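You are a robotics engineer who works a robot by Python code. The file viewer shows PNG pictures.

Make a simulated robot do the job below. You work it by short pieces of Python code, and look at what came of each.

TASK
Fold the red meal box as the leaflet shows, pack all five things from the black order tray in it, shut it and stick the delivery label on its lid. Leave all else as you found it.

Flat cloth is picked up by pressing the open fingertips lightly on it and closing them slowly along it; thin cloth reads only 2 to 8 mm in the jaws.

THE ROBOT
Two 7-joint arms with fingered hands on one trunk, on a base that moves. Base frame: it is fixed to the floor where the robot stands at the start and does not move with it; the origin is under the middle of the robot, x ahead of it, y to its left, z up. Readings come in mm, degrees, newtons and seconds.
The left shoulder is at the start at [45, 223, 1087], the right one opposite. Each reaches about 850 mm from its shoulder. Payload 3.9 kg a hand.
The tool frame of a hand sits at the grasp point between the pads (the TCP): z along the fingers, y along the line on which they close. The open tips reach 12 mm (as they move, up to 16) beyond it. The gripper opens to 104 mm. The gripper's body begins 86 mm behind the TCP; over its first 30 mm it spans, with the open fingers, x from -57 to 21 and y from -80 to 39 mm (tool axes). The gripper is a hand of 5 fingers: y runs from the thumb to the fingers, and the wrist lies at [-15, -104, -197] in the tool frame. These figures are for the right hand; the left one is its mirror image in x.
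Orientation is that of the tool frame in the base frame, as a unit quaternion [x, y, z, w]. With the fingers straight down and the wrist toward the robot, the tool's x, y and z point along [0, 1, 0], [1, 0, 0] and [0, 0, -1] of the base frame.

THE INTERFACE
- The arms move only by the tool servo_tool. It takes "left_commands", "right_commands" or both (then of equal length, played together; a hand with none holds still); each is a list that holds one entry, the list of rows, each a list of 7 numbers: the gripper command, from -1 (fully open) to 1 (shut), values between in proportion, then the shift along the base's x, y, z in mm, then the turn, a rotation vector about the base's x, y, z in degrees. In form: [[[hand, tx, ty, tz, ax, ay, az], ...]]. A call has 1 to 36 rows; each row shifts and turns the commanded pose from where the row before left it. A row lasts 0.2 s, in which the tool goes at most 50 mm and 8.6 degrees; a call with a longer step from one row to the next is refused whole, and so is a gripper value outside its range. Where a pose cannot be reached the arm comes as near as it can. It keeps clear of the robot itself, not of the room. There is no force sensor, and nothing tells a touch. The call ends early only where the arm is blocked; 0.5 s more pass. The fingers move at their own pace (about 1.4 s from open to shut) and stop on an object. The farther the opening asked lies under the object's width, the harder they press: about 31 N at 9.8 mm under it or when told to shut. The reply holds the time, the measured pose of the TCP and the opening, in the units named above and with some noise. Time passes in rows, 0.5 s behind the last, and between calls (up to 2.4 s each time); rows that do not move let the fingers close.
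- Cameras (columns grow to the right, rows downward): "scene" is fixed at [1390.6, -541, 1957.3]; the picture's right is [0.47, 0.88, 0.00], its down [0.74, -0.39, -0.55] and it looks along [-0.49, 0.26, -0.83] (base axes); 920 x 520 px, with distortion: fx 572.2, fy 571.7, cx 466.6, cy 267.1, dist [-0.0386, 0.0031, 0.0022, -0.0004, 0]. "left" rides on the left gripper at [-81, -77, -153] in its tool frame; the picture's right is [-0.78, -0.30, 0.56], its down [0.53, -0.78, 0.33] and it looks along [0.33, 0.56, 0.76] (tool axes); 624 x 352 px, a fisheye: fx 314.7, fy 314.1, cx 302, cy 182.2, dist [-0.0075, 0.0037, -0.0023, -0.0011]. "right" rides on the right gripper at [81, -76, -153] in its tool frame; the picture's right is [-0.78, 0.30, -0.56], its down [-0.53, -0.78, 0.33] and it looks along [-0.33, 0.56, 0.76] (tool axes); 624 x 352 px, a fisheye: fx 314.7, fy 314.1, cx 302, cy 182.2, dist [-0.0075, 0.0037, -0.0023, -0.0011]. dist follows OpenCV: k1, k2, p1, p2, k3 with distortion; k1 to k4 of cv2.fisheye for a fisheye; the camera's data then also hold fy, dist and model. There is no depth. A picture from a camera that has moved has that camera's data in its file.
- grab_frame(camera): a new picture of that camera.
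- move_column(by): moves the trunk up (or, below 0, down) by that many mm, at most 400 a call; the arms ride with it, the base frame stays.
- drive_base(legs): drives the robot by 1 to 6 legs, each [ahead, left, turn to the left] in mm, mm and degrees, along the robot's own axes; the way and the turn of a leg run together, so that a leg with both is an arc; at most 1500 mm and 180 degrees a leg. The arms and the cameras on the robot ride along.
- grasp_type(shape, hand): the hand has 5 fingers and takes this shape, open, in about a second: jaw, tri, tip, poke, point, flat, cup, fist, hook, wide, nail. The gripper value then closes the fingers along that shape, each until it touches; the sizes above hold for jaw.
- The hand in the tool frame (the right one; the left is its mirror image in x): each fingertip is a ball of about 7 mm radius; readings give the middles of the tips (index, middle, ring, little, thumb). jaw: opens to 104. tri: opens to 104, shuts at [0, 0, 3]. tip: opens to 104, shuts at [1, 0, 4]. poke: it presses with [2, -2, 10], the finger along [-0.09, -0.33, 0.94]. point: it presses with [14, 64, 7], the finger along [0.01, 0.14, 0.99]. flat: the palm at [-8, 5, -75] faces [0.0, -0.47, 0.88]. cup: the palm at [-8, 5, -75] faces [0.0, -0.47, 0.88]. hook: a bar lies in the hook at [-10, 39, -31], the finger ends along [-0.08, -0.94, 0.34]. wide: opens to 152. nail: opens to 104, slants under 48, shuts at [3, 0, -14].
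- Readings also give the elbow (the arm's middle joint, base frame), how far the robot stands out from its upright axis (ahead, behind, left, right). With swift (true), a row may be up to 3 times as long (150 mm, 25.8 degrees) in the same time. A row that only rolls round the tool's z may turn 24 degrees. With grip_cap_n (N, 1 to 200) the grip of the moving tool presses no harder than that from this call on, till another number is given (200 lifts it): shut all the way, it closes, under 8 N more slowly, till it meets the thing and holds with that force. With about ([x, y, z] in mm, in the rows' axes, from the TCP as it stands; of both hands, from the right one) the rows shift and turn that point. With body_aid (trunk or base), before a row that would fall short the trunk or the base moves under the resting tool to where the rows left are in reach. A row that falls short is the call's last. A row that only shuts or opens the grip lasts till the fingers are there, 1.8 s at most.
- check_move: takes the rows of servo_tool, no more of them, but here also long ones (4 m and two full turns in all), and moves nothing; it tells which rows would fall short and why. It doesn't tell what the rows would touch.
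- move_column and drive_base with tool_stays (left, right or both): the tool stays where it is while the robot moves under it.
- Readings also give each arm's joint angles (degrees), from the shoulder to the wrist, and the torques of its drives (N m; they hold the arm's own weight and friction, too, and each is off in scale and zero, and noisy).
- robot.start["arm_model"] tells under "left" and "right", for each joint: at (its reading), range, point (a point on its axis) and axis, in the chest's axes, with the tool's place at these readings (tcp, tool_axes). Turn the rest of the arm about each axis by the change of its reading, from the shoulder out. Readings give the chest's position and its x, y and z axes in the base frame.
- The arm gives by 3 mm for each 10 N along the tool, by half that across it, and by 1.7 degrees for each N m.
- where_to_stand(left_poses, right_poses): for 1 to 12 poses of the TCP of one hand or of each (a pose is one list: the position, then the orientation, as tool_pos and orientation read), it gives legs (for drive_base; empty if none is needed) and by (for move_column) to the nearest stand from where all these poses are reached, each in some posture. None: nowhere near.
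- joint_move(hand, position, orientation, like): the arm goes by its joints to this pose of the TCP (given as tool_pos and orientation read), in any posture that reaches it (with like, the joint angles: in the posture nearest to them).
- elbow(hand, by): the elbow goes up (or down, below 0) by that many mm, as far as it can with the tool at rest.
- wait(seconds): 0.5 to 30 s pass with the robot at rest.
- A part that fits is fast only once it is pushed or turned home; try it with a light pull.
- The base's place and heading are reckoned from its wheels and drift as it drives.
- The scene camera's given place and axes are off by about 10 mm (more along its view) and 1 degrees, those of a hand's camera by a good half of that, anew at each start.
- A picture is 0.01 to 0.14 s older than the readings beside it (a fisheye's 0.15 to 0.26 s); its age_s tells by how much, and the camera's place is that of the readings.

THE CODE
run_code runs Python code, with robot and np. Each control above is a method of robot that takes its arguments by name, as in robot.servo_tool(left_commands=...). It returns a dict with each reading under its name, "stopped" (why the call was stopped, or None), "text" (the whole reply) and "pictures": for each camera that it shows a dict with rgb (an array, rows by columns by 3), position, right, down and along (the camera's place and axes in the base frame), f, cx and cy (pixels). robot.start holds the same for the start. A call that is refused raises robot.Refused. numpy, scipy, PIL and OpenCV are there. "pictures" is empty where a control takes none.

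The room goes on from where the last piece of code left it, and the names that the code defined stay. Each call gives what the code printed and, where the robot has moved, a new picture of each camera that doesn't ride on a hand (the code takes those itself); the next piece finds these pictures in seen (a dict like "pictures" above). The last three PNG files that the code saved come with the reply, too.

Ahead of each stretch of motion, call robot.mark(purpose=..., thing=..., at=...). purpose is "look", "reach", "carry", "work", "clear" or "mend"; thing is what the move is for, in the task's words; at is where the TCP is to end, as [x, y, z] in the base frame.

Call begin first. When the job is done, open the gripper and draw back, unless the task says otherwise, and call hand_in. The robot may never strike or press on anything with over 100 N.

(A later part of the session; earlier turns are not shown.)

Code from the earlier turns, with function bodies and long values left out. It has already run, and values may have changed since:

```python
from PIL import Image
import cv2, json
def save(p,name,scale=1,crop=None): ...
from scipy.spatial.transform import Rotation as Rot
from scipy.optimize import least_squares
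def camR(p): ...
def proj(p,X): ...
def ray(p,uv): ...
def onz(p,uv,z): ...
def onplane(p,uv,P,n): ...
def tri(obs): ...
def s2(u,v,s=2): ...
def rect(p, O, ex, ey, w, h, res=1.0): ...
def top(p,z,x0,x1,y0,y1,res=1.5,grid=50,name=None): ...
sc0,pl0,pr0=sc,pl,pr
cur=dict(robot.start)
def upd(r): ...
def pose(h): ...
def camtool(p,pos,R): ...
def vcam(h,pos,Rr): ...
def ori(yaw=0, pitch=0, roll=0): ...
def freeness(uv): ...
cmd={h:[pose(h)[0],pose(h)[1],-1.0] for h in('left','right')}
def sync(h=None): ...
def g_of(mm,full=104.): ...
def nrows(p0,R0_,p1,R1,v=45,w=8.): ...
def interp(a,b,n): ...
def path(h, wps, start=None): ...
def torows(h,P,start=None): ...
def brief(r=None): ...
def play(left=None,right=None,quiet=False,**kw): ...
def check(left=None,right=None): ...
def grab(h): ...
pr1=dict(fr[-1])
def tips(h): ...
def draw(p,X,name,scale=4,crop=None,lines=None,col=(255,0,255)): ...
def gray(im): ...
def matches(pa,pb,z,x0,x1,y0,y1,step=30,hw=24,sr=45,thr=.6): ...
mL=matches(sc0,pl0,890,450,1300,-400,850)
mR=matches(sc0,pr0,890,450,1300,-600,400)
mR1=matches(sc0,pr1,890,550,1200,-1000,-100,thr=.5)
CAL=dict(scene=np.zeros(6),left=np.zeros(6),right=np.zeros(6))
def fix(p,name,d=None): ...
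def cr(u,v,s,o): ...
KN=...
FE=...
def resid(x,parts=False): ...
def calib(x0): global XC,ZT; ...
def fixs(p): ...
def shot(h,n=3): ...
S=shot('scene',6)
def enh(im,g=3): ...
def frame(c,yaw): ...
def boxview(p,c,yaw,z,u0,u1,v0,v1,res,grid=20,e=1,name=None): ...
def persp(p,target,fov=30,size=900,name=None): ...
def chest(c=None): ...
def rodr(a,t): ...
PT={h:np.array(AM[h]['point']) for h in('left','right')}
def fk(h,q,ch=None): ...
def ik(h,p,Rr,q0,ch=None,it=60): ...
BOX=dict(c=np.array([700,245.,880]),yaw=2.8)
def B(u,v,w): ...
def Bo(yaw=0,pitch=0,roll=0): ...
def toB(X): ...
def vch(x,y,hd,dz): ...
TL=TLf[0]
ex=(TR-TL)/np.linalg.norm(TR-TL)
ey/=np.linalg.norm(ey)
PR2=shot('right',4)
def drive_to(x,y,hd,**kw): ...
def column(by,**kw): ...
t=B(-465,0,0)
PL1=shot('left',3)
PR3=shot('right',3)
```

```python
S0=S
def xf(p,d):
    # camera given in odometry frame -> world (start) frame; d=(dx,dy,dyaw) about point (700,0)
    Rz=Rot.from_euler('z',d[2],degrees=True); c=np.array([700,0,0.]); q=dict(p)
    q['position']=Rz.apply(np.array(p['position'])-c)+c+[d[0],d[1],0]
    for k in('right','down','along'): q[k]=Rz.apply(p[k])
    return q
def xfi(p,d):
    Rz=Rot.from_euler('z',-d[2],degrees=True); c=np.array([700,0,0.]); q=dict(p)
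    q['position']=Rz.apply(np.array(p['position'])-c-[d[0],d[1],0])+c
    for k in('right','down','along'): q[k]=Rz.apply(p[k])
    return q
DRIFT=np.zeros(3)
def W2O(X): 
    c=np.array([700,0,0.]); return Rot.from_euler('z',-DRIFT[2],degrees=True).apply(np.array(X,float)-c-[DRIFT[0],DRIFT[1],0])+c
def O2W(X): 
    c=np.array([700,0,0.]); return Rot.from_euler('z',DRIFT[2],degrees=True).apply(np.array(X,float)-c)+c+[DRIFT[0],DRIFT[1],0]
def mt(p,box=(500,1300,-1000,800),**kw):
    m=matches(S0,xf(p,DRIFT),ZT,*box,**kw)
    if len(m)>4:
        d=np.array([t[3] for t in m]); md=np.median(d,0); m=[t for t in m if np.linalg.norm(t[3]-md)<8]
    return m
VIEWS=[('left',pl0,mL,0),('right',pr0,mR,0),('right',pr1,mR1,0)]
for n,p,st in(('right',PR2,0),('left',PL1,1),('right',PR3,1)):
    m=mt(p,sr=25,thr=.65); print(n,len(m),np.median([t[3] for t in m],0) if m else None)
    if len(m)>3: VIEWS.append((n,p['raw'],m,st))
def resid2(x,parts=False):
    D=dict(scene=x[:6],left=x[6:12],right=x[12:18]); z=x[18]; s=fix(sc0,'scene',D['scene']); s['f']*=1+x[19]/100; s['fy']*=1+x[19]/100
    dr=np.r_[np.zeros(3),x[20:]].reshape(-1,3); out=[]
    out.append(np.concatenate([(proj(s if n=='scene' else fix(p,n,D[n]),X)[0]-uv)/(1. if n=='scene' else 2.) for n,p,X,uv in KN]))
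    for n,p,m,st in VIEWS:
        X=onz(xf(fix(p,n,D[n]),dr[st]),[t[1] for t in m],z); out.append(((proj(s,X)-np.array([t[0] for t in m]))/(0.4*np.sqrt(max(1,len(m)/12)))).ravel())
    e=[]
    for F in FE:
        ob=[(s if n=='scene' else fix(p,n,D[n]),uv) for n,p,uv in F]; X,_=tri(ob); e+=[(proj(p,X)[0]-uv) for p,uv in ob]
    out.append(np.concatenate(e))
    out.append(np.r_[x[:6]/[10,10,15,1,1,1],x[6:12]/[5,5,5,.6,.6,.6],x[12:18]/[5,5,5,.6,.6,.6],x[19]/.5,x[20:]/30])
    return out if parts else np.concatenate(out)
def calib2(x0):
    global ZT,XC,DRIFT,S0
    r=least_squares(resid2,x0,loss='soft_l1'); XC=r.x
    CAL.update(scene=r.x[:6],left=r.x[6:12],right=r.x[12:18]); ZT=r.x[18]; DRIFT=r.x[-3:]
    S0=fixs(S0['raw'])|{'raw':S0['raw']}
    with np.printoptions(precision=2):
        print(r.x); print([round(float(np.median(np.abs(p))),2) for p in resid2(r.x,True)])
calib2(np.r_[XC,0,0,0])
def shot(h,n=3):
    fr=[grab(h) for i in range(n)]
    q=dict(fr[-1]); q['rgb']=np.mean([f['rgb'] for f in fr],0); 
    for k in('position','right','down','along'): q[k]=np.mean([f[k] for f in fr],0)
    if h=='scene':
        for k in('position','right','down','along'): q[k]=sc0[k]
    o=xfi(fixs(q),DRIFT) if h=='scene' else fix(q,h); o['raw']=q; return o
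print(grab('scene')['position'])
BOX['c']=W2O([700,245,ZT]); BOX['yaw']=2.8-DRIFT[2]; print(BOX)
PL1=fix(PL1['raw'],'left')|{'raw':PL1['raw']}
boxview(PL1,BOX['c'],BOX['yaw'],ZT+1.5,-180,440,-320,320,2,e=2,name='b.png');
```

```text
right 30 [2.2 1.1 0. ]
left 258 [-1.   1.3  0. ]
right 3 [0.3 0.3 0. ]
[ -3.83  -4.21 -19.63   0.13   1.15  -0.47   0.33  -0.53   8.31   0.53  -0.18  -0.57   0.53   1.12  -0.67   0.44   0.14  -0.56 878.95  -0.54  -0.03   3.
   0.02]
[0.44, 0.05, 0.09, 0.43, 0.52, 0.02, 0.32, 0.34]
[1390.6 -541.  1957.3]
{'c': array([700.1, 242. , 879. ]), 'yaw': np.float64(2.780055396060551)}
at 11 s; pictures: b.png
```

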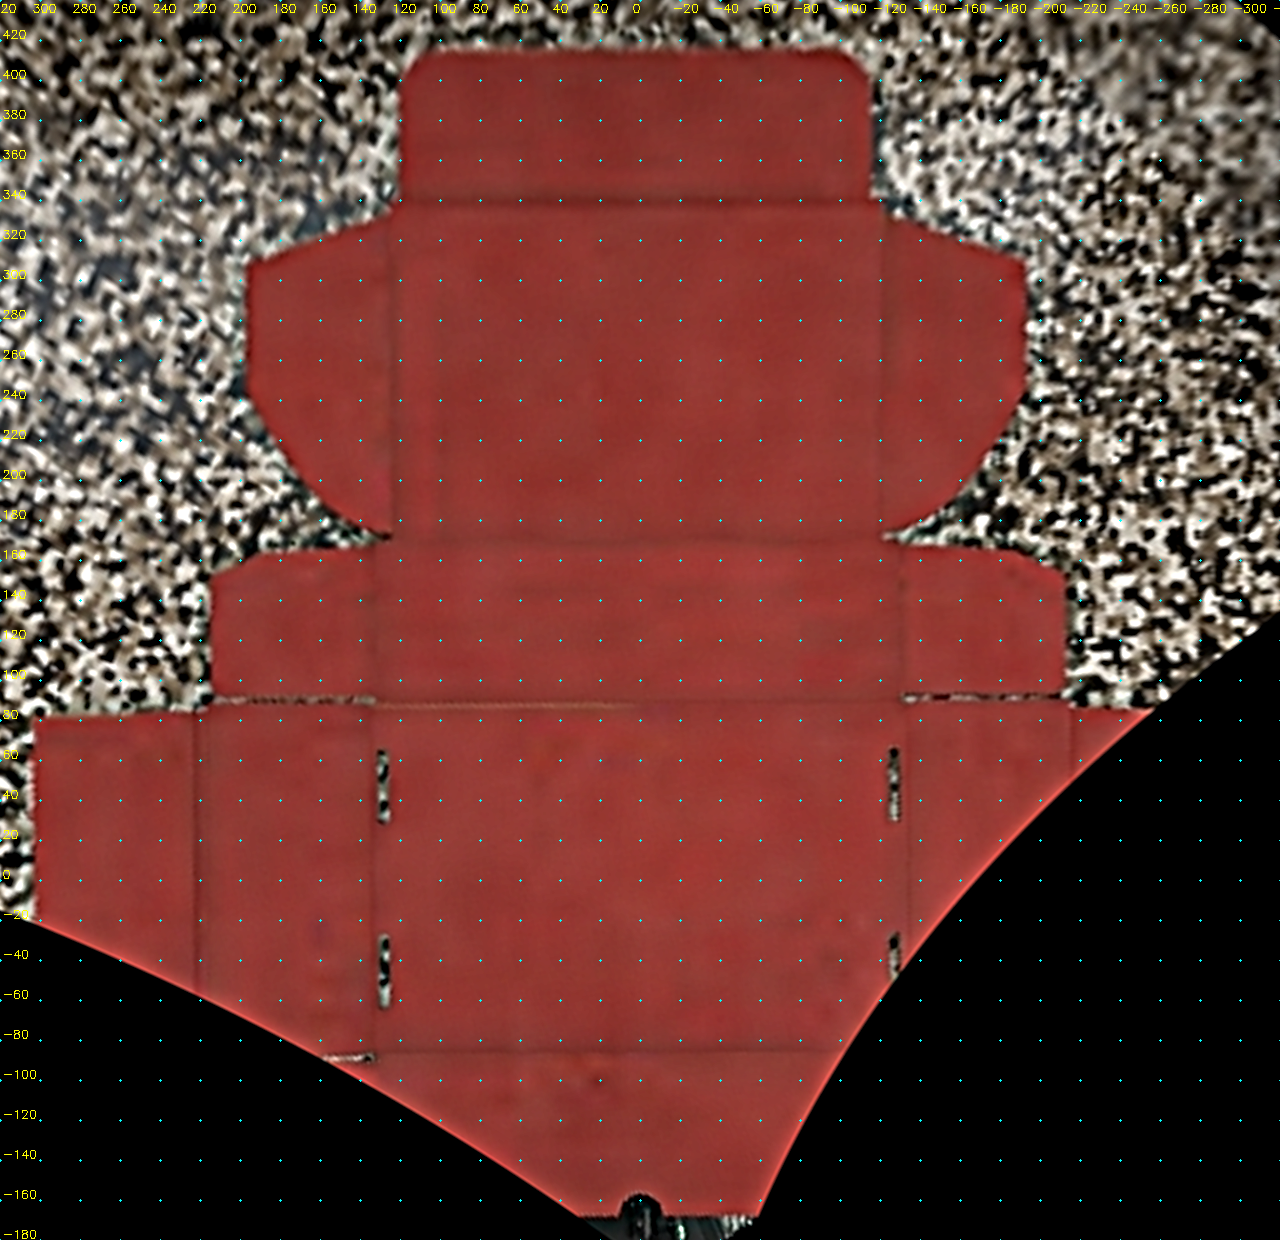

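```python
BOX['c']=B(0.7,0.5,0); BOX['yaw']+=0.12
PAN={}
def addp(name,parent,poly,hp=None,hd=None): PAN[name]=dict(parent=parent,poly=np.array([[a,b,0] for a,b in poly],float),hp=None if hp is None else np.array([*hp,0.]),hd=None if hd is None else np.array([*hd,0.]))
addp('base',None,[(-86.5,-133),(-86.5,133),(86.5,133),(86.5,-133)])
addp('front','base',[(-86.5,-132),(-86.5,132),(-167.5,132),(-167.5,-132)],(-86.5,0),(0,1))
addp('back','base',[(86.5,-132),(86.5,132),(168.5,132),(168.5,-132)],(86.5,0),(0,-1))
addp('lid','back',[(168.5,-123),(168.5,123),(337,123),(337,-123)],(168.5,0),(0,-1))
addp('tuck','lid',[(337,-118),(337,118),(398,118),(409,113),(413,102),(413,-102),(409,-113),(398,-118)],(337,0),(0,-1))
for s,n in((1,'L'),(-1,'R')):
    addp('dust'+n,'lid',[(171,123*s),(177,138*s),(190,156*s),(215,178*s),(245,194*s),(308,194*s),(331,123*s)],(0,123*s),(s,0))
    addp('fe'+n,'front',[(-89.5,132*s),(-89.5,212*s),(-149,212*s),(-161,187*s),(-165,132*s)],(0,132*s),(s,0))
    addp('be'+n,'back',[(89.5,132*s),(89.5,212*s),(149,212*s),(161,187*s),(165,132*s)],(0,132*s),(s,0))
    addp('side'+n,'base',[(-86,133*s),(-86,218*s),(86,218*s),(86,133*s)],(0,133*s),(s,0))
    addp('in'+n,'side'+n,[(-83.5,218*s),(-80,301*s),(80,301*s),(83.5,218*s)],(0,218*s),(s,0))
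ANG={k:0. for k in PAN}
def panT(A=None,tilt=0):
    A={**ANG,**(A or {})}; C,U,V=frame(BOX['c'],BOX['yaw']); M=np.array([U,V,[0,0,1]]).T
    r=rodr(np.array([0,1.,0]),np.radians(tilt)); hp=np.array([86.5,0,0])
    T={'base':(M@r,C+[0,0,1.]+M@(hp-r@hp))}
    for k,p in PAN.items():
        if p['parent'] is None: continue
        Rm,t=T[p['parent']]; r=rodr(p['hd'],np.radians(A[k])); T[k]=(Rm@r,t+Rm@(p['hp']-r@p['hp']))
    return T
def polys(A=None,tilt=0):
    T=panT(A,tilt); return {k:PAN[k]['poly']@T[k][0].T+T[k][1] for k in PAN}
def onp(k,a,b,n=0,A=None,tilt=0):
    Rm,t=panT(A,tilt)[k]; return Rm@np.array([a,b,n],float)+t
def boxlines(A=None,tilt=0): return [np.r_[p,p[:1]] for p in polys(A,tilt).values()]
def seg(a,b,r0,r1=None,n=None):
    a=np.array(a,float);b=np.array(b,float); r1=r0 if r1 is None else r1; n=n or max(2,int(np.linalg.norm(b-a)/(min(r0,r1)*.9))+1)
    return np.c_[np.linspace(a,b,n),np.linspace(r0,r1,n)]
MCP=np.array([(10,27,-82),(-10,29,-84),(-29,27,-86),(-47,22,-92)],float)
def handsph(h,o=104,tp=None):
    t=o/104
    if tp is None:
        tp=np.array([[6,7,4],[-11,7,4],[-27,8,0],[-42,10,-12],[0,-8,3]])*(1-t)+np.array([[6,59,3],[-11,59,4],[-28,60,0],[-43,57,-19],[0,-60,2]])*t; tp[:,2]+=16*t*(1-t)
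    S_=[];lab=[]
    def add(x,l): S_.append(x); lab.extend([l]*len(x))
    for i in range(4):
        d=tp[i]-MCP[i]; Ln=np.linalg.norm(d); Lt=[104,108,104,92][i]; hgt=np.sqrt(max((Lt/2)**2-(Ln/2)**2,4))*.8
        nrm=np.array([0,d[2],-d[1]])/np.hypot(d[1],d[2]); pip=MCP[i]+d*.5+nrm*hgt
        add(tp[i:i+1].tolist() and np.r_[tp[i],7][None],'tip%d'%i); add(seg(tp[i],pip,7.5,9)[1:],'f%d'%i); add(seg(pip,MCP[i],9,11),'f%d'%i); add(seg(MCP[i],[MCP[i][0]*.6-6,-45,-130],13,20),'palm')
    tm=np.array([2,-62*t-42*(1-t),-52.]); add(np.r_[tp[4],7][None],'tip4'); add(seg(tp[4],tm,7.5,12)[1:],'thumb'); add(seg(tm,[0,-56,-108],14,22),'thumb')
    add(seg([-15,-55,-135],[-15,-104,-197],32,46),'wrist'); add(np.array([[86,-82,-162,27.]]),'cam'); add(seg([70,-82,-165],[10,-85,-170],10),'cam')
    S_=np.concatenate(S_)
    if h=='left': S_[:,0]*=-1
    return S_,np.array(lab)
def worldsph(h,p,Rr,o=104,elbow=None,tp=None):
    S_,lab=handsph(h,o,tp); W=np.c_[Rr.apply(S_[:,:3])+p,S_[:,3]]
    if elbow is not None:
        f=seg(Rr.apply([-15 if h=='right' else 15,-104,-197])+p,elbow,44,52); W=np.r_[W,f]; lab=np.r_[lab,['fore']*len(f)]
    return W,lab
def pdist(X,k,T):
    Rm,t=T[k]; Lc=(X-t)@Rm; P=PAN[k]['poly'][:,:2]; Q=np.roll(P,-1,0); E=Q-P
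    D=Lc[:,None,:2]-P[None]; s=np.clip((D*E).sum(-1)/(E*E).sum(-1),0,1); d2=np.linalg.norm(D-s[...,None]*E,axis=-1).min(1)
    c=E[None,:,0]*D[...,1]-E[None,:,1]*D[...,0]; ins=(c>=0).all(1)|(c<=0).all(1)
    return np.hypot(np.where(ins,0,d2),Lc[:,2])-1
def clear(W,lab,A=None,tilt=0,skip=(),only=None,show=None):
    T=panT(A,tilt); res=[]
    for k in (only or PAN):
        d=pdist(W[:,:3],k,T)-W[:,3]
        for l in set(lab):
            if (l,k) in skip or l in skip or k in skip: continue
            res.append((round(float(d[lab==l].min()),1),str(l),k))
    res.sort(); return res[:show] if show else res[0]
def hh(W1,l1,W2,l2):
    d=np.linalg.norm(W1[:,None,:3]-W2[None,:,:3],axis=-1)-W1[:,3:]-W2[:,3]; i,j=np.unravel_index(d.argmin(),d.shape); return round(float(d[i,j]),1),str(l1[i]),str(l2[j])
def elbows(h,p,Rr,ch=None):
    cp,cR=ch or chest(); sh=cp+cR@PT[h][1]; w=Rr.apply([-15 if h=='right' else 15,-104,-197])+p; d=np.linalg.norm(w-sh); a,b=328,303
    if d>628: return None,d
    x=(a*a-b*b+d*d)/(2*d); rr=np.sqrt(a*a-x*x); e=(w-sh)/d; out=np.cross([0,0,1],e)*(1 if h=='left' else -1); out/=np.linalg.norm(out); up=np.cross(e,out)*(1 if h=='left' else -1)
    return (lambda s: sh+e*x+rr*(out*np.cos(np.radians(s))+up*np.sin(np.radians(s)))),d
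Sx=shot('scene',3)
W,lab=worldsph('right',*pose('right'),104,cur['right_elbow'])
im=draw(Sx,None,None,5,(290,0,560,240))
for w in W:
    u=(proj(Sx,w[:3])[0]-(290,0)+.5)*5; cv2.circle(im,(int(u[0]),int(u[1])),int(w[3]*572/((w[:3]-Sx['position'])@Sx['along'])*5),(255,0,255),1)
Image.fromarray(im).save('a.png'); save(Sx,'b.png',5,(290,0,560,240))
res=[]
for yaw in(-75,-60,-45,-30):
  for pit in(-30,-15,0,15):
    for roll in(0,-15,-30):
        Rr=Bo(yaw,pit,roll); p=B(148,105,12); f,d=elbows('left',p,Rr)
        if f is None: continue
        W,lab=worldsph('left',p,Rr,0,f(0)); c=clear(W,lab,dict(back=70),70,only=['base','front','feL','sideL','inL'])
        res.append((c,yaw,pit,roll,round(d),toB(f(0)).round()))
res.sort(key=lambda t:-t[0][0])
for t in res[:12]: print(t)
```

```text
((10.8, 'fore', 'feL'), -45, 0, -15, 587, array([-149.,  344.,  269.]))
((3.0, 'fore', 'inL'), -45, 0, -30, 625, array([-137.,  288.,  257.]))
((1.8, 'fore', 'feL'), -60, 0, -15, 618, array([-135.,  294.,  269.]))
((0.3, 'fore', 'feL'), -30, 0, -15, 558, array([-160.,  370.,  268.]))
((-6.6, 'fore', 'inL'), -30, 0, -30, 587, array([-158.,  359.,  256.]))
((-9.0, 'cam', 'feL'), -75, 0, 0, 600, array([-139.,  319.,  274.]))
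((-9.9, 'fore', 'feL'), -30, -15, -15, 603, array([-134.,  303.,  279.]))
((-11.3, 'fore', 'feL'), -75, -15, 0, 613, array([-127.,  267.,  285.]))
((-11.9, 'fore', 'inL'), -60, 15, 0, 560, array([-171.,  384.,  256.]))
((-12.4, 'fore', 'inL'), -60, 15, -15, 598, array([-156.,  351.,  252.]))
((-15.0, 'fore', 'feL'), -45, -15, -15, 625, array([-127.,  252.,  279.]))
((-15.1, 'fore', 'feL'), -60, -15, 0, 601, array([-130.,  288.,  285.]))
at 11 s; pictures: a.png, b.png
```

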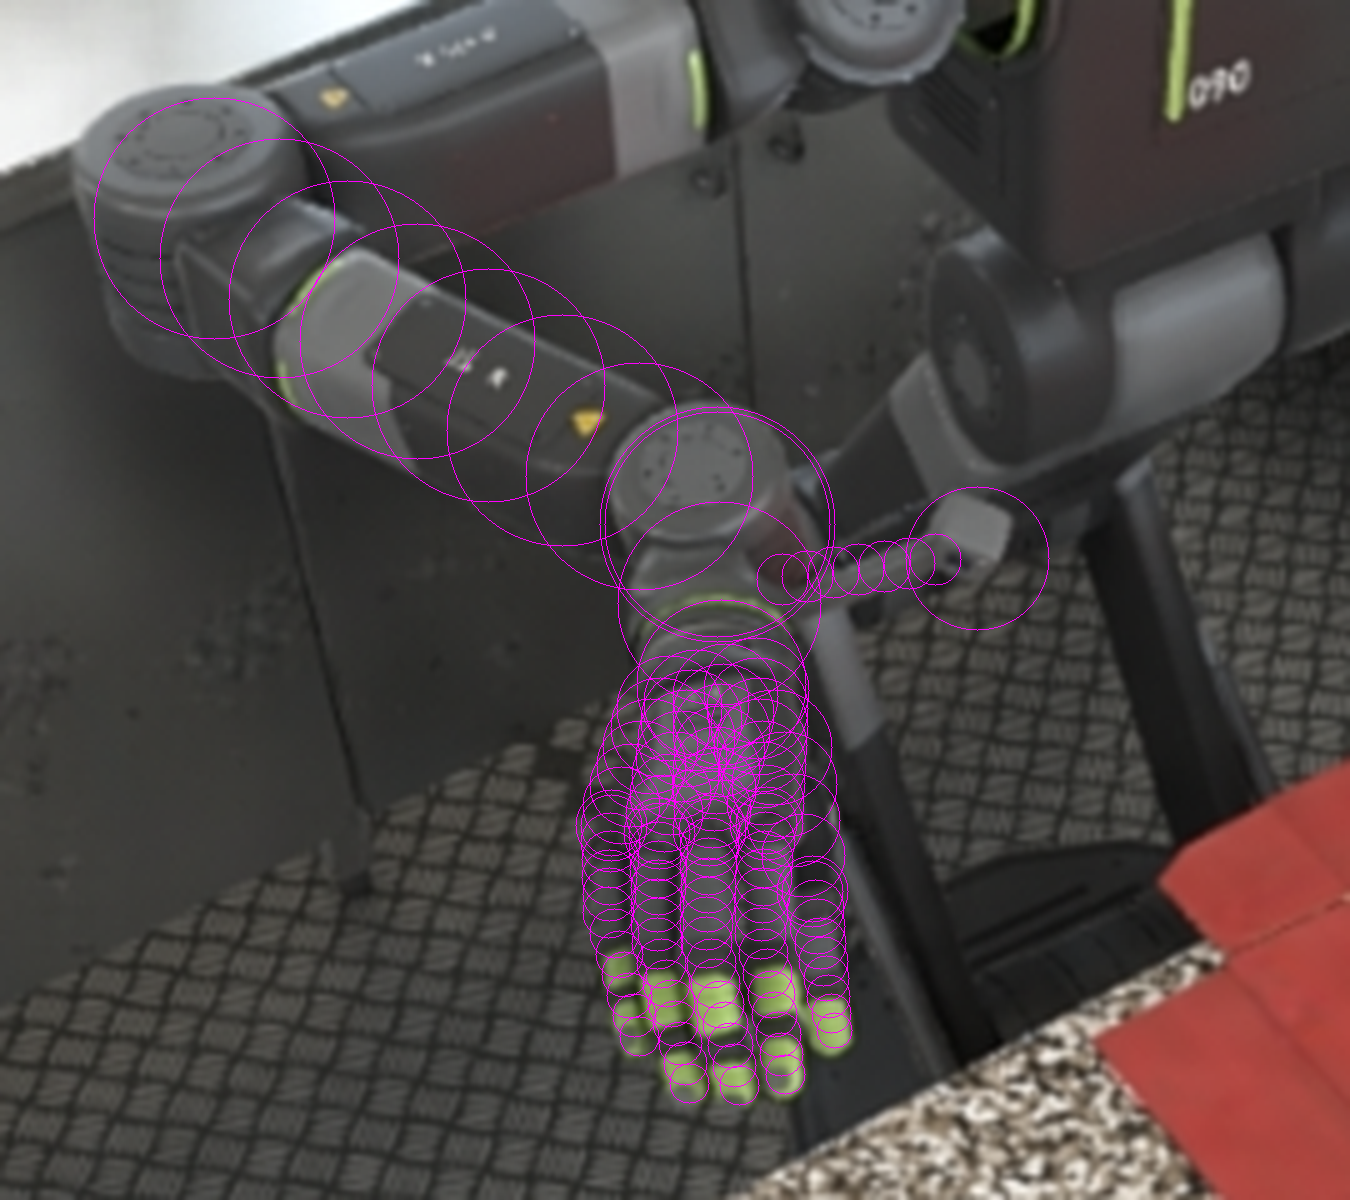

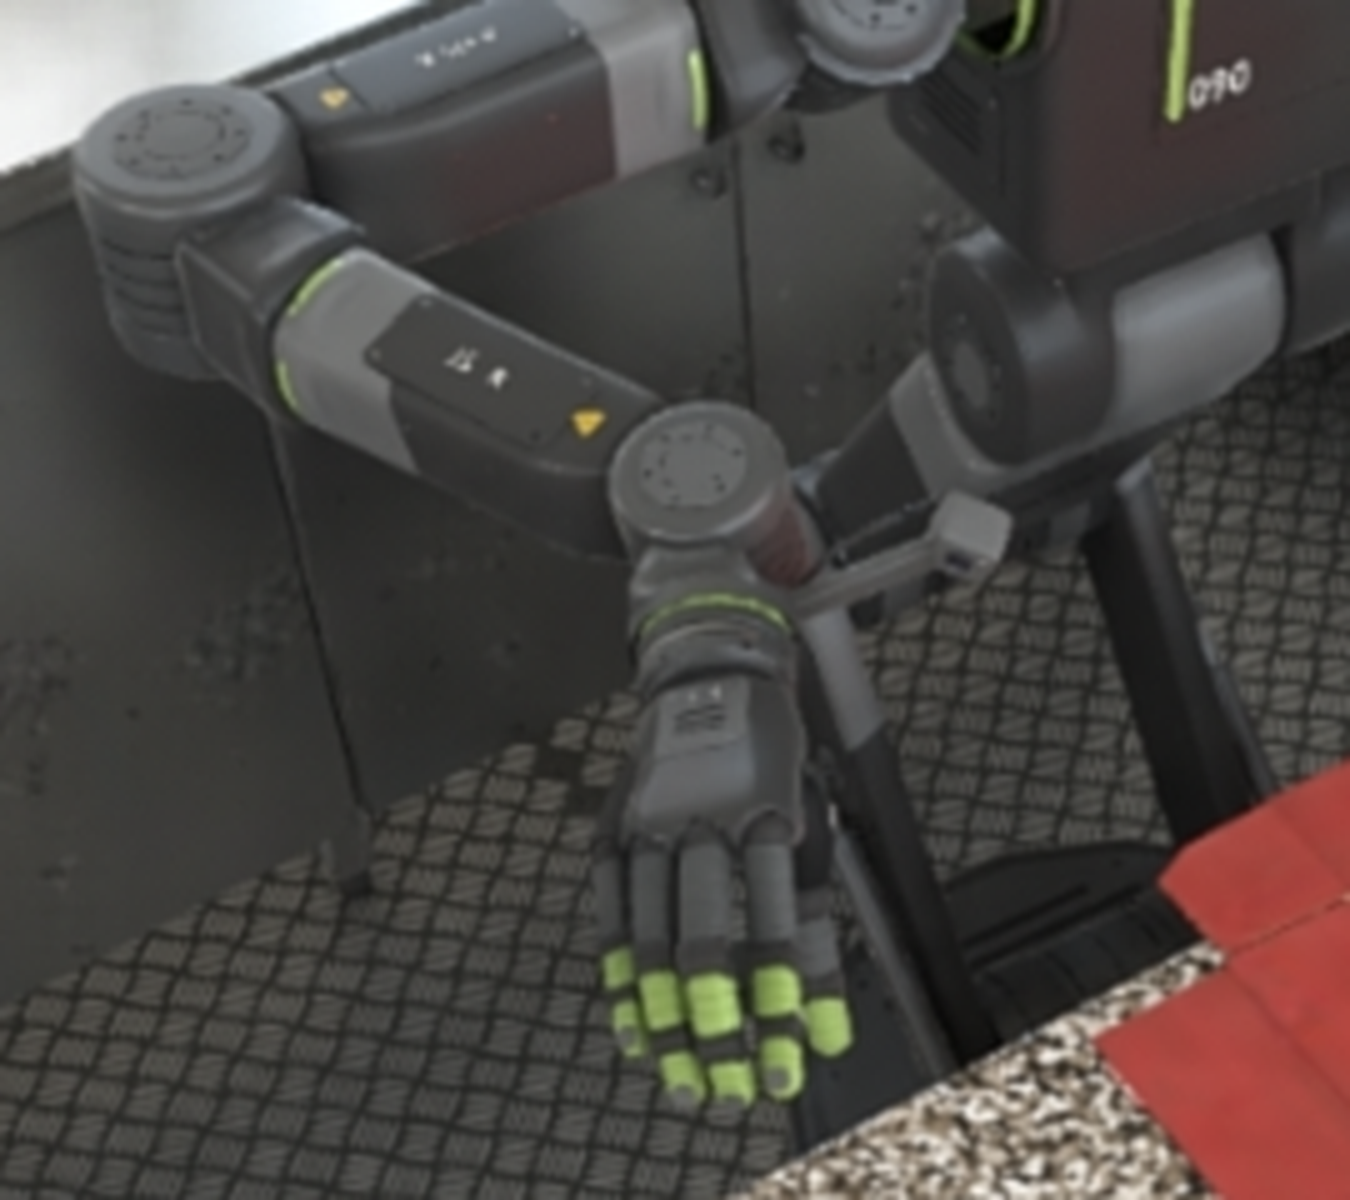

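```python
def smooth(h,wps,start=None,v=42,w=7.5,rad=.35):
    # rounded path through waypoints (corners cut by a quadratic), even speed
    a=list(start or cmd[h]); K=[a]
    for x in wps:
        a=[np.array(x.get('p',a[0]),float),x.get('R',a[1]),x.get('g',a[2])]; K.append(a)
    def lerp(a,b,t): return [a[0]*(1-t)+b[0]*t,Rot.from_rotvec((b[1]*a[1].inv()).as_rotvec()*t)*a[1],a[2]*(1-t)+b[2]*t]
    D=[K[0]]
    for i in range(1,len(K)-1):
        l0=np.linalg.norm(K[i][0]-K[i-1][0]); l1=np.linalg.norm(K[i+1][0]-K[i][0]); rr=wps[i-1].get('r',min(l0,l1)*.45)
        A_=lerp(K[i],K[i-1],min(.48,rr/max(l0,1e-6))); B_=lerp(K[i],K[i+1],min(.48,rr/max(l1,1e-6)))
        D+=interp(D[-1],A_,12)
        D+=[lerp(lerp(A_,K[i],t),lerp(K[i],B_,t),t) for t in np.linspace(0,1,13)[1:]]
    D+=interp(D[-1],K[-1],12)
    return retime(D,v,w)
def retime(D,v=42,w=7.5,n=None):
    ds=[max(np.linalg.norm(b[0]-a[0])/v,np.degrees((b[1]*a[1].inv()).magnitude())/w,abs(b[2]-a[2])/.3,1e-6) for a,b in zip(D[:-1],D[1:])]
    s=np.r_[0,np.cumsum(ds)]; n=n or max(1,int(np.ceil(s[-1]-1e-3))); out=[]
    for x in np.linspace(0,s[-1],n+1)[1:]:
        i=min(np.searchsorted(s,x,side='right')-1,len(ds)-1); t=(x-s[i])/ds[i]; a,b=D[i],D[i+1]
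        out.append([a[0]*(1-t)+b[0]*t,Rot.from_rotvec((b[1]*a[1].inv()).as_rotvec()*t)*a[1],a[2]*(1-t)+b[2]*t])
    return out
def both(PLh,PRh):
    n=max(len(PLh),len(PRh)); return dict(left=retime([cmd['left']]+PLh,n=n),right=retime([cmd['right']]+PRh,n=n))
def o_of(g): return (1-g)*52
def scan(left=None,right=None,A=None,tilt=0,skipL=(),skipR=()):
    n=max(len(left or []),len(right or []))
    for i in range(n):
        out=[i];Ws=[]
        for h,P,sk in(('left',left,skipL),('right',right,skipR)):
            b=(P or [cmd[h]])[min(i,len(P or [0])-1)]; W,lab=worldsph(h,b[0],b[1],o_of(b[2])); Ws+=[W,lab]
            if P:
                Ai=A[min(i,len(A)-1)] if isinstance(A,list) else A; ti=tilt[min(i,len(tilt)-1)] if isinstance(tilt,list) else tilt
                Wo=O2W(W[:,:3]); e=(Wo[:,0]-(610-0.0998*Wo[:,1])); dt=np.where(e>0,Wo[:,2]-ZT,np.where(Wo[:,2]>ZT,np.hypot(e,Wo[:,2]-ZT),-e))-W[:,3]
                out+=[h[0],toB(b[0]).round().astype(int).tolist(),clear(W,lab,Ai,ti,skip=sk),'tab',round(float(dt.min()))]
        print(*out,'hh',hh(*Ws))
RLh=Bo(-45,0,-12)
PLa=smooth('left',[dict(p=B(148,105,32),R=RLh,g=g_of(8))])
def thumbpose(X,Rr,o): return np.array(X)-Rr.apply([0,-8-o/2,3+16*(o/104)*(1-o/104)])
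Rg=Bo(0,65); pg=thumbpose(B(-148,-75,-14),Rg,40); print(toB(pg))
PRa=smooth('right',[dict(p=B(-200,-190,150),R=Bo(0,58),g=g_of(60)),dict(p=pg+B(-50,0,0)-B(0,0,0),R=Rg,g=g_of(40))])
PP=both(PLa,PRa); scan(**PP); print(check(**PP))
```

```text
[-142.3  -75.    14.2]
0 l [69, 187, 345] (330.7, 'tip1', 'beL') tab 333 r [35, -498, 274] (279.2, 'tip4', 'inR') tab 225 hh (441.7, 'cam', 'cam')
1 l [75, 181, 323] (307.2, 'tip1', 'beL') tab 309 r [11, -467, 262] (253.0, 'tip4', 'inR') tab 212 hh (422.3, 'cam', 'cam')
2 l [80, 175, 300] (283.8, 'tip1', 'beL') tab 286 r [-13, -436, 249] (227.8, 'tip4', 'inR') tab 200 hh (406.7, 'cam', 'cam')
3 l [86, 170, 278] (260.7, 'tip1', 'beL') tab 263 r [-37, -405, 236] (204.2, 'tip4', 'inR') tab 187 hh (395.2, 'cam', 'cam')
4 l [92, 164, 256] (237.7, 'tip1', 'beL') tab 240 r [-60, -373, 224] (182.8, 'tip4', 'inR') tab 175 hh (387.9, 'cam', 'cam')
5 l [97, 158, 233] (214.8, 'tip1', 'beL') tab 217 r [-84, -342, 211] (166.3, 'tip4', 'inR') tab 164 hh (385.1, 'cam', 'cam')
6 l [103, 152, 211] (192.2, 'tip1', 'beL') tab 194 r [-108, -311, 199] (157.2, 'tip4', 'inR') tab 154 hh (386.5, 'cam', 'cam')
7 l [108, 146, 188] (169.6, 'tip1', 'beL') tab 172 r [-132, -280, 186] (150.8, 'tip4', 'feR') tab 148 hh (392.2, 'cam', 'cam')
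8 l [114, 140, 166] (147.3, 'tip1', 'back') tab 149 r [-155, -249, 174] (132.7, 'tip4', 'feR') tab 146 hh (376.9, 'cam', 'f0')
9 l [120, 134, 144] (125.0, 'tip1', 'back') tab 127 r [-176, -217, 158] (118.4, 'tip4', 'feR') tab 143 hh (360.6, 'cam', 'f0')
10 l [125, 128, 121] (102.9, 'tip1', 'back') tab 105 r [-190, -185, 135] (99.9, 'tip4', 'feR') tab 133 hh (346.4, 'cam', 'f0')
11 l [131, 123, 99] (81.0, 'tip1', 'back') tab 83 r [-196, -155, 108] (77.8, 'tip4', 'feR') tab 119 hh (334.7, 'cam', 'f0')
12 l [137, 117, 77] (59.1, 'tip1', 'back') tab 61 r [-196, -128, 77] (50.3, 'tip4', 'front') tab 100 hh (325.2, 'cam', 'f0')
13 l [142, 111, 54] (37.3, 'tip1', 'back') tab 39 r [-194, -102, 46] (29.3, 'tip4', 'front') tab 87 hh (317.8, 'cam', 'f0')
14 l [148, 105, 32] (15.7, 'tip1', 'back') tab 18 r [-192, -75, 14] (26.2, 'tip4', 'front') tab 65 hh (312.8, 'cam', 'f0')
right hand would fall short: row 5, 6, 7, 8, 9, 10, 11, 12 (row 5: joint 4 at its end (1 is at the shoulder); short by 18.0 mm and 1.0 degrees; the last pose is in reach with the trunk moved by 50.0 mm; with body_aid the robot looks for a place from which the rows are in reach)
left fingertips at the last pose, as now bent (base frame): [[880.0, 313.0, 909.0], [892.0, 325.0, 905.0], [905.0, 337.0, 905.0], [915.0, 353.0, 921.0], [798.0, 396.0, 909.0]]
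right fingertips at the last pose, as now bent (base frame): [[538.0, 165.0, 945.0], [541.0, 148.0, 945.0], [538.0, 131.0, 947.0], [521.0, 115.0, 953.0], [489.0, 157.0, 839.0]]
at 11 s; pictures: scene
```

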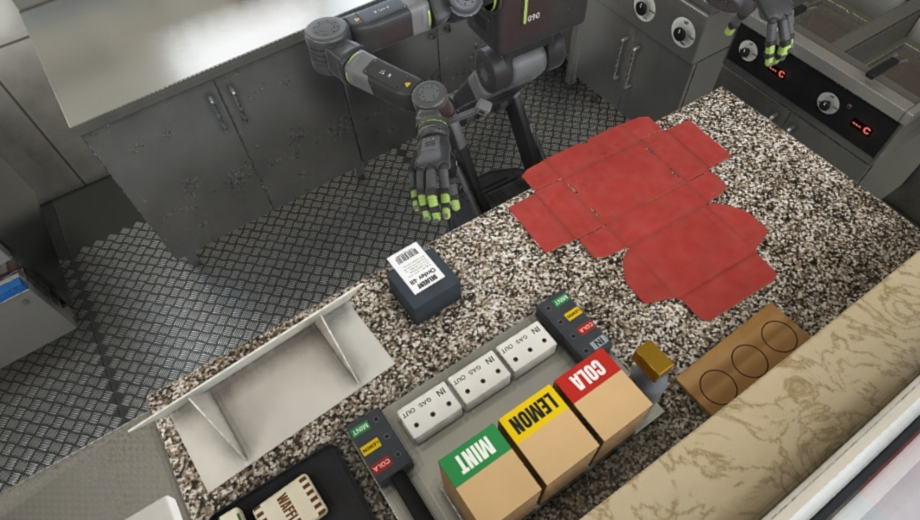

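```python
VR=-45
pg=thumbpose(B(-148,VR,-14),Rg,40)
PRa=smooth('right',[dict(p=B(-95,-200,125),R=Bo(0,45),g=g_of(65),r=120),dict(p=B(-200,VR-30,65),R=Bo(0,60),g=g_of(42),r=40),dict(p=pg+B(-42,0,0)-B(0,0,0),R=Rg,g=g_of(40))])
PP=both(PLa,PRa); scan(**PP); print(check(**PP)[:400])
def liftpose(th,pit,o=40,n=-8,s=-148):
    Rr=Bo(0,pit); return [thumbpose(onp('front',s,VR,n,tilt=th),Rr,o),Rr,g_of(o)]
ths=np.linspace(0,68,13); arc=[liftpose(t,np.interp(t,[0,68],[65,5])) for t in ths]
print(check(left=PP['left'],right=PP['right']+arc)[:400])
scan(left=[[B(148,105,12),RLh,g_of(8)]],right=arc,A=[dict(back=t) for t in ths],tilt=list(ths),skipL=['back','lid','beL'],skipR=['tip4'])
```

```text
0 l [69, 187, 345] (330.7, 'tip1', 'beL') tab 333 r [42, -495, 270] (274.4, 'tip4', 'inR') tab 221 hh (439.2, 'cam', 'cam')
1 l [75, 181, 323] (307.2, 'tip1', 'beL') tab 309 r [26, -460, 253] (243.4, 'tip4', 'inR') tab 205 hh (416.3, 'cam', 'cam')
2 l [80, 175, 300] (283.8, 'tip1', 'beL') tab 286 r [10, -426, 236] (213.6, 'tip4', 'inR') tab 189 hh (396.0, 'cam', 'cam')
3 l [86, 170, 278] (260.7, 'tip1', 'beL') tab 263 r [-6, -391, 219] (185.6, 'tip4', 'inR') tab 173 hh (378.6, 'cam', 'cam')
4 l [92, 164, 256] (237.7, 'tip1', 'beL') tab 240 r [-22, -357, 202] (160.3, 'tip4', 'inR') tab 157 hh (364.3, 'cam', 'cam')
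5 l [97, 158, 233] (214.8, 'tip1', 'beL') tab 217 r [-38, -322, 185] (139.2, 'tip4', 'inR') tab 141 hh (353.2, 'cam', 'cam')
6 l [103, 152, 211] (192.2, 'tip1', 'beL') tab 194 r [-54, -288, 168] (122.9, 'tip4', 'inR') tab 125 hh (345.7, 'cam', 'cam')
7 l [108, 146, 188] (169.6, 'tip1', 'beL') tab 172 r [-71, -254, 152] (108.3, 'tip4', 'inR') tab 109 hh (342.1, 'cam', 'cam')
8 l [114, 140, 166] (147.3, 'tip1', 'back') tab 149 r [-90, -221, 135] (92.2, 'tip4', 'feR') tab 94 hh (336.3, 'cam', 'f0')
9 l [120, 134, 144] (125.0, 'tip1', 'back') tab 127 r [-110, -188, 119] (77.1, 'tip4', 'feR') tab 83 hh (314.9, 'cam', 'f0')
10 l [125, 128, 121] (102.9, 'tip1', 'back') tab 105 r [-132, -156, 104] (62.9, 'tip4', 'feR') tab 77 hh (300.4, 'cam', 'f0')
11 l [131, 123, 99] (81.0, 'tip1', 'back') tab 83 r [-157, -126, 90] (49.6, 'tip4', 'front') tab 79 hh (294.5, 'cam', 'f0')
12 l [137, 117, 77] (59.1, 'tip1', 'back') tab 61 r [-182, -96, 75] (42.9, 'tip4', 'front') tab 88 hh (295.3, 'cam', 'f0')
13 l [142, 111, 54] (37.3, 'tip1', 'back') tab 39 r [-194, -66, 49] (31.7, 'tip4', 'front') tab 86 hh (295.8, 'cam', 'f0')
14 l [148, 105, 32] (15.7, 'tip1', 'back') tab 18 r [-184, -45, 14] (19.2, 'tip4', 'front') tab 57 hh (291.2, 'cam', 'f0')
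right hand would fall short: row 7, 8, 9, 10, 11, 12, 13 (row 7: joint 4 at its end (1 is at the shoulder); short by 42.0 mm and 3.0 degrees; the last pose is in reach with the trunk moved by 50.0 mm; with body_aid the robot looks for a place from which the rows are in reach)
left fingertips at the last pose, as now bent (base frame): [[880.0, 313.0, 909.0], [892.0, 325.0, 905.0], [905.0, 337.0, 9
right hand would fall short: row 7, 8, 9, 10, 11, 12, 13 (row 7: joint 4 at its end (1 is at the shoulder); short by 42.0 mm and 3.0 degrees; another posture of the arm reaches the last pose; with body_aid the robot looks for a place from which the rows are in reach)
left fingertips at the last pose, as now bent (base frame): [[880.0, 313.0, 909.0], [892.0, 325.0, 905.0], [905.0, 337.0, 905.0], [9
0 l [148, 105, 12] (1.0, 'tip2', 'dustL') tab -2 r [-142, -45, 21] (-3.6, 'thumb', 'front') tab 29 hh (249.4, 'cam', 'f0')
1 l [148, 105, 12] (1.0, 'tip2', 'dustL') tab -2 r [-140, -45, 44] (-3.4, 'thumb', 'front') tab 32 hh (236.0, 'cam', 'f0')
2 l [148, 105, 12] (1.0, 'tip2', 'dustL') tab -2 r [-134, -45, 66] (-3.2, 'thumb', 'front') tab 44 hh (222.5, 'cam', 'f0')
3 l [148, 105, 12] (1.0, 'tip2', 'dustL') tab -2 r [-127, -45, 88] (-2.9, 'thumb', 'front') tab 61 hh (209.2, 'cam', 'f0')
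4 l [148, 105, 12] (1.0, 'tip2', 'dustL') tab -2 r [-118, -45, 109] (-2.7, 'thumb', 'front') tab 80 hh (196.2, 'cam', 'f0')
5 l [148, 105, 12] (1.0, 'tip2', 'dustL') tab -2 r [-107, -45, 128] (-2.4, 'thumb', 'front') tab 99 hh (183.9, 'cam', 'f0')
6 l [148, 105, 12] (1.0, 'tip2', 'dustL') tab -2 r [-93, -45, 147] (-2.2, 'thumb', 'front') tab 119 hh (172.4, 'cam', 'f0')
7 l [148, 105, 12] (1.0, 'tip2', 'dustL') tab -2 r [-78, -45, 164] (-2.0, 'thumb', 'front') tab 138 hh (162.1, 'cam', 'f0')
8 l [148, 105, 12] (1.0, 'tip2', 'dustL') tab -2 r [-62, -45, 180] (-1.7, 'thumb', 'front') tab 156 hh (153.1, 'cam', 'f0')
9 l [148, 105, 12] (1.0, 'tip2', 'dustL') tab -2 r [-43, -45, 194] (-1.5, 'thumb', 'front') tab 172 hh (145.8, 'cam', 'f0')
10 l [148, 105, 12] (1.0, 'tip2', 'dustL') tab -2 r [-24, -45, 206] (-1.2, 'thumb', 'front') tab 186 hh (140.1, 'cam', 'f0')
11 l [148, 105, 12] (1.0, 'tip2', 'dustL') tab -2 r [-3, -45, 217] (-1.0, 'thumb', 'front') tab 198 hh (136.7, 'cam', 'f0')
12 l [148, 105, 12] (1.0, 'tip2', 'dustL') tab -2 r [19, -45, 225] (-0.8, 'thumb', 'front') tab 209 hh (135.4, 'cam', 'tip0')
at 11 s; pictures: scene
```

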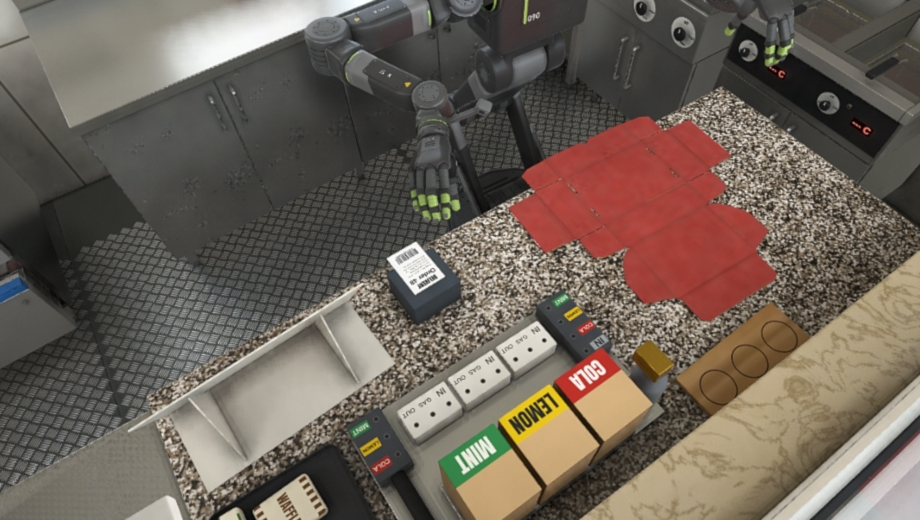

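```python
for q4 in(2,20,60,100,120,130,138,144):
    q=list(cur['right_joint angles']); q[3]=q4; P_=fk('right',q)[2]; print(q4,np.linalg.norm(P_[5]-P_[1]))
print(toB(fk('right',cur['right_joint angles'])[2][1]),toB(fk('left',cur['left_joint angles'])[2][1]))
def wd(h,P): return [int(elbows(h,b[0],b[1])[1]) for b in P]
print(wd('right',PP['right']),wd('right',arc))
```

```text
2 630.5916041600494
20 627.3676643445751
60 565.691377483929
100 435.9655801027334
120 350.2581970865164
130 303.29931849747686
138 264.10207689206464
144 233.8924874724238
[-448.4 -212.9  345. ] [-447.7  233.2  345.5]
[358, 328, 301, 277, 255, 237, 222, 212, 208, 211, 222, 245, 275, 323, 376] [377, 341, 308, 279, 257, 243, 239, 245, 261, 284, 314, 347, 384]
at 11 s; pictures: none, as the robot has not moved
```

```python
VR=-22
pg=thumbpose(B(-148,VR,-14),Rg,40)
PRa=smooth('right',[dict(p=B(-30,-230,105),R=Bo(0,48),g=g_of(70),r=120),dict(p=B(-200,VR-25,58),R=Bo(0,64),g=g_of(42),r=40),dict(p=pg+B(-42,0,0)-B(0,0,0),R=Rg,g=g_of(40))])
PP=both(PLa,PRa); print(wd('right',PP['right'])); scan(right=PP['right'])
arc=[liftpose(t,np.interp(t,[0,30,68],[65,35,5])) for t in ths]; print(wd('right',arc))
print(check(left=PP['left'],right=PP['right']+arc)[:400])
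```

```text
[363, 340, 320, 303, 290, 280, 273, 267, 262, 261, 264, 272, 287, 308, 343, 386]
0 r [48, -495, 266] (271.8, 'tip4', 'inR') tab 217 hh (447.6, 'cam', 'cam')
1 r [38, -462, 246] (237.9, 'tip4', 'inR') tab 197 hh (434.1, 'cam', 'cam')
2 r [28, -428, 225] (204.8, 'tip4', 'inR') tab 177 hh (424.2, 'cam', 'cam')
3 r [18, -394, 205] (172.9, 'tip4', 'inR') tab 157 hh (418.1, 'cam', 'cam')
4 r [8, -360, 184] (143.1, 'tip4', 'inR') tab 137 hh (415.5, 'cam', 'cam')
5 r [-2, -326, 164] (116.8, 'tip4', 'inR') tab 118 hh (416.3, 'cam', 'cam')
6 r [-14, -293, 144] (97.1, 'tip4', 'inR') tab 99 hh (420.2, 'cam', 'cam')
7 r [-29, -259, 127] (80.5, 'tip4', 'inR') tab 83 hh (417.3, 'tip4', 'cam')
8 r [-47, -226, 111] (66.2, 'tip4', 'inR') tab 68 hh (415.7, 'tip4', 'cam')
9 r [-69, -194, 99] (54.3, 'tip4', 'feR') tab 56 hh (418.0, 'tip4', 'cam')
10 r [-93, -163, 88] (44.9, 'tip4', 'feR') tab 47 hh (402.6, 'tip4', 'f0')
11 r [-120, -133, 80] (37.9, 'tip4', 'feR') tab 47 hh (391.6, 'tip4', 'f0')
12 r [-147, -104, 73] (31.7, 'tip4', 'front') tab 57 hh (385.1, 'tip4', 'f0')
13 r [-174, -74, 65] (29.2, 'tip4', 'front') tab 73 hh (383.3, 'tip4', 'f0')
14 r [-194, -43, 48] (29.7, 'tip4', 'front') tab 83 hh (386.8, 'tip4', 'f0')
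15 r [-184, -22, 14] (19.2, 'tip4', 'front') tab 56 hh (394.3, 'tip4', 'f0')
[387, 350, 316, 288, 268, 256, 255, 263, 278, 301, 328, 360, 394]
right hand would fall short: row 14, 15 (row 14: the arm would meet the robot's body; short by 10.0 mm and 1.0 degrees; another posture of the arm reaches the last pose; with body_aid the robot looks for a place from which the rows are in reach)
left fingertips at the last pose, as now bent (base frame): [[882.0, 314.0, 909.0], [893.0, 325.0, 905.0], [906.0, 338.0, 905.0], [916.0, 354.0, 921.0], [
at 11 s; pictures: scene
```

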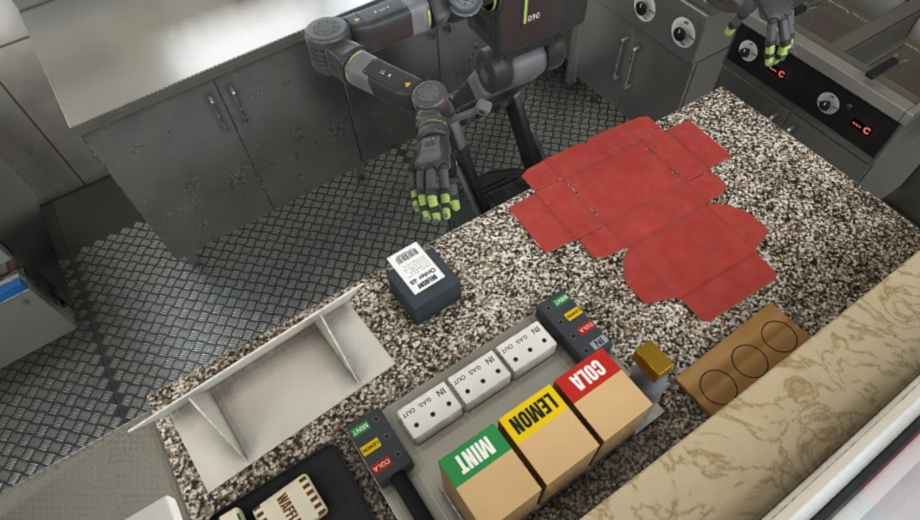

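```python
def liftpose(th,pit,o=40,n=-8,s=-148,yaw=0):
    Rr=Bo(yaw,pit); return [thumbpose(onp('front',s,VR,n,tilt=th),Rr,o),Rr,g_of(o)]
for VR,yw,pt in[(-22,0,55),(-22,15,58),(0,20,58),(-40,0,58),(20,30,60)]:
    Rg=Bo(yw,pt); pg=thumbpose(B(-148,VR,-13),Rg,40); bk=B(-35,0,0)-B(0,0,0)
    PRa=smooth('right',[dict(p=B(-25,-220,100),R=Bo(yw*.3,48),g=g_of(70),r=120),dict(p=pg+bk+B(-4,-25,38)-B(0,0,0),R=Rg,g=g_of(42),r=30),dict(p=pg+bk,R=Rg,g=g_of(40))])
    PP=both(PLa,PRa)
    arc=[liftpose(t,np.interp(t,[0,30,68],[pt,30,5]),yaw=yw*(1-t/68)) for t in ths]
    print(VR,yw,pt,min(wd('right',PP['right'])),min(wd('right',arc)),check(left=PP['left'],right=PP['right']+arc).split('\n')[0][:200])
```

```text
-22 0 55 266 256 right hand would fall short: row 15, 27, 28, 29 (row 15: the arm would meet the robot's body; short by 10.0 mm and 0.0 degrees; another posture of the arm reaches the last pose; with body_aid the robo
-22 15 58 268 241 every row is in reach
0 20 58 270 252 every row is in reach
-40 0 58 267 244 right hand would fall short: row 14 (row 14: the arm would meet the robot's body; short by 10.0 mm and 0.0 degrees; another posture of the arm reaches the last pose; with body_aid the robot looks for 
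20 30 60 275 257 every row is in reach
at 11 s; pictures: scene
```

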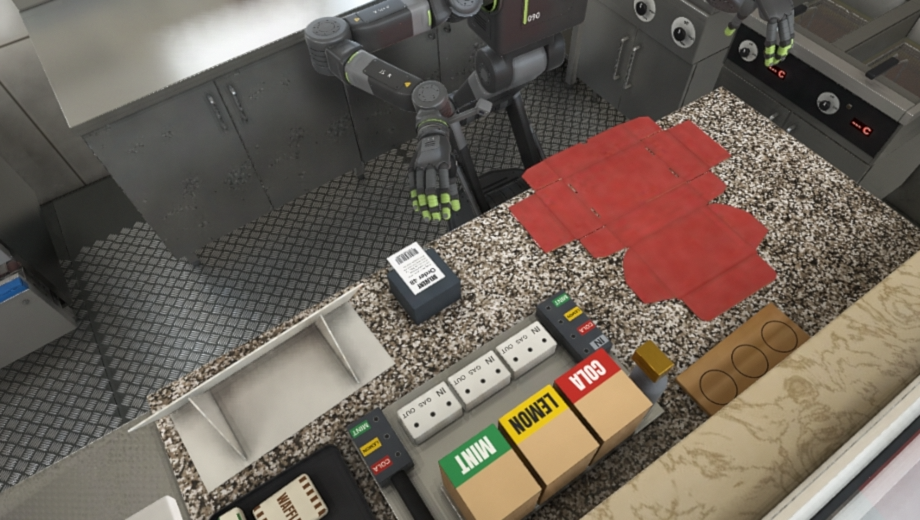

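```python
VR,yw,pt=22,28,60
Rg=Bo(yw,pt); pg=thumbpose(B(-148,VR,-14),Rg,40); bk=B(-35,0,0)-B(0,0,0)
PRa=smooth('right',[dict(p=B(-25,-220,100),R=Bo(yw*.3,48),g=g_of(70),r=120),dict(p=pg+bk+B(-6,-25,42)-B(0,0,0),R=Rg,g=g_of(42),r=25),dict(p=pg+bk,R=Rg,g=g_of(40))])
PP=both(PLa,PRa)
arc=[liftpose(t,np.interp(t,[0,30,68],[pt,30,5]),yaw=yw*(1-t/68)) for t in ths]
scan(**PP)
scan(left=[[B(148,105,12),RLh,g_of(8)]],right=arc[::3],A=[dict(back=t) for t in ths[::3]],tilt=list(ths[::3]),skipL=['back','lid','beL','dustL'],skipR=['tip4'])
print(check(left=PP['left'],right=PP['right']+arc).split('\n')[0][:200])
```

```text
0 l [68, 188, 348] (333.5, 'tip1', 'beL') tab 335 r [49, -496, 266] (272.3, 'tip4', 'inR') tab 218 hh (443.6, 'cam', 'cam')
1 l [73, 183, 328] (312.7, 'tip1', 'beL') tab 315 r [40, -462, 246] (238.9, 'tip4', 'inR') tab 197 hh (425.0, 'cam', 'cam')
2 l [78, 177, 308] (292.0, 'tip1', 'beL') tab 294 r [31, -429, 226] (206.2, 'tip4', 'inR') tab 178 hh (408.9, 'cam', 'cam')
3 l [83, 172, 288] (271.5, 'tip1', 'beL') tab 274 r [22, -395, 206] (174.7, 'tip4', 'inR') tab 158 hh (395.1, 'cam', 'cam')
4 l [88, 167, 269] (251.2, 'tip1', 'beL') tab 253 r [13, -362, 185] (145.0, 'tip4', 'inR') tab 138 hh (383.6, 'cam', 'cam')
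5 l [93, 162, 249] (230.9, 'tip1', 'beL') tab 233 r [4, -328, 165] (118.6, 'tip4', 'inR') tab 119 hh (374.4, 'cam', 'cam')
6 l [98, 157, 229] (210.8, 'tip1', 'beL') tab 213 r [-6, -294, 146] (98.1, 'tip4', 'inR') tab 100 hh (367.3, 'cam', 'cam')
7 l [103, 152, 210] (190.8, 'tip1', 'beL') tab 193 r [-18, -260, 128] (81.4, 'tip4', 'inR') tab 83 hh (362.3, 'cam', 'cam')
8 l [108, 146, 190] (171.0, 'tip1', 'beL') tab 173 r [-33, -226, 113] (67.0, 'tip4', 'inR') tab 69 hh (347.5, 'cam', 'f0')
9 l [113, 141, 170] (151.2, 'tip1', 'beL') tab 153 r [-50, -192, 100] (55.1, 'tip4', 'sideR') tab 57 hh (319.6, 'cam', 'f0')
10 l [118, 136, 150] (131.6, 'tip1', 'back') tab 134 r [-70, -159, 89] (45.6, 'tip4', 'feR') tab 48 hh (294.8, 'cam', 'f0')
11 l [123, 131, 131] (112.0, 'tip1', 'back') tab 114 r [-92, -126, 81] (38.7, 'tip4', 'feR') tab 41 hh (274.4, 'cam', 'f0')
12 l [128, 126, 111] (92.6, 'tip1', 'back') tab 95 r [-115, -94, 75] (33.3, 'tip4', 'front') tab 39 hh (259.8, 'cam', 'f0')
13 l [133, 121, 91] (73.2, 'tip1', 'back') tab 75 r [-138, -61, 68] (28.0, 'tip4', 'front') tab 46 hh (251.5, 'cam', 'f0')
14 l [138, 115, 71] (54.0, 'tip1', 'back') tab 56 r [-161, -29, 62] (23.0, 'tip4', 'front') tab 59 hh (248.4, 'cam', 'f0')
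15 l [143, 110, 52] (34.8, 'tip1', 'back') tab 37 r [-179, 4, 47] (18.3, 'tip4', 'front') tab 68 hh (251.3, 'cam', 'f1')
16 l [148, 105, 32] (15.7, 'tip1', 'back') tab 18 r [-176, 26, 14] (13.6, 'tip4', 'front') tab 42 hh (253.4, 'cam', 'f1')
0 l [148, 105, 12] (43.2, 'thumb', 'base') tab -2 r [-141, 26, 21] (-5.7, 'thumb', 'front') tab 26 hh (213.1, 'cam', 'f1')
1 l [148, 105, 12] (43.2, 'thumb', 'base') tab -2 r [-125, 28, 86] (-5.9, 'thumb', 'front') tab 60 hh (162.9, 'cam', 'f0')
2 l [148, 105, 12] (43.2, 'thumb', 'base') tab -2 r [-91, 27, 144] (-5.2, 'thumb', 'front') tab 119 hh (114.0, 'cam', 'f0')
3 l [148, 105, 12] (43.2, 'thumb', 'base') tab -2 r [-42, 25, 193] (-2.9, 'thumb', 'front') tab 172 hh (80.8, 'cam', 'f0')
4 l [148, 105, 12] (12.4, 'cam', 'front') tab -2 r [19, 22, 225] (-0.8, 'thumb', 'front') tab 209 hh (70.5, 'cam', 'tip0')
every row is in reach
at 11 s; pictures: scene
```

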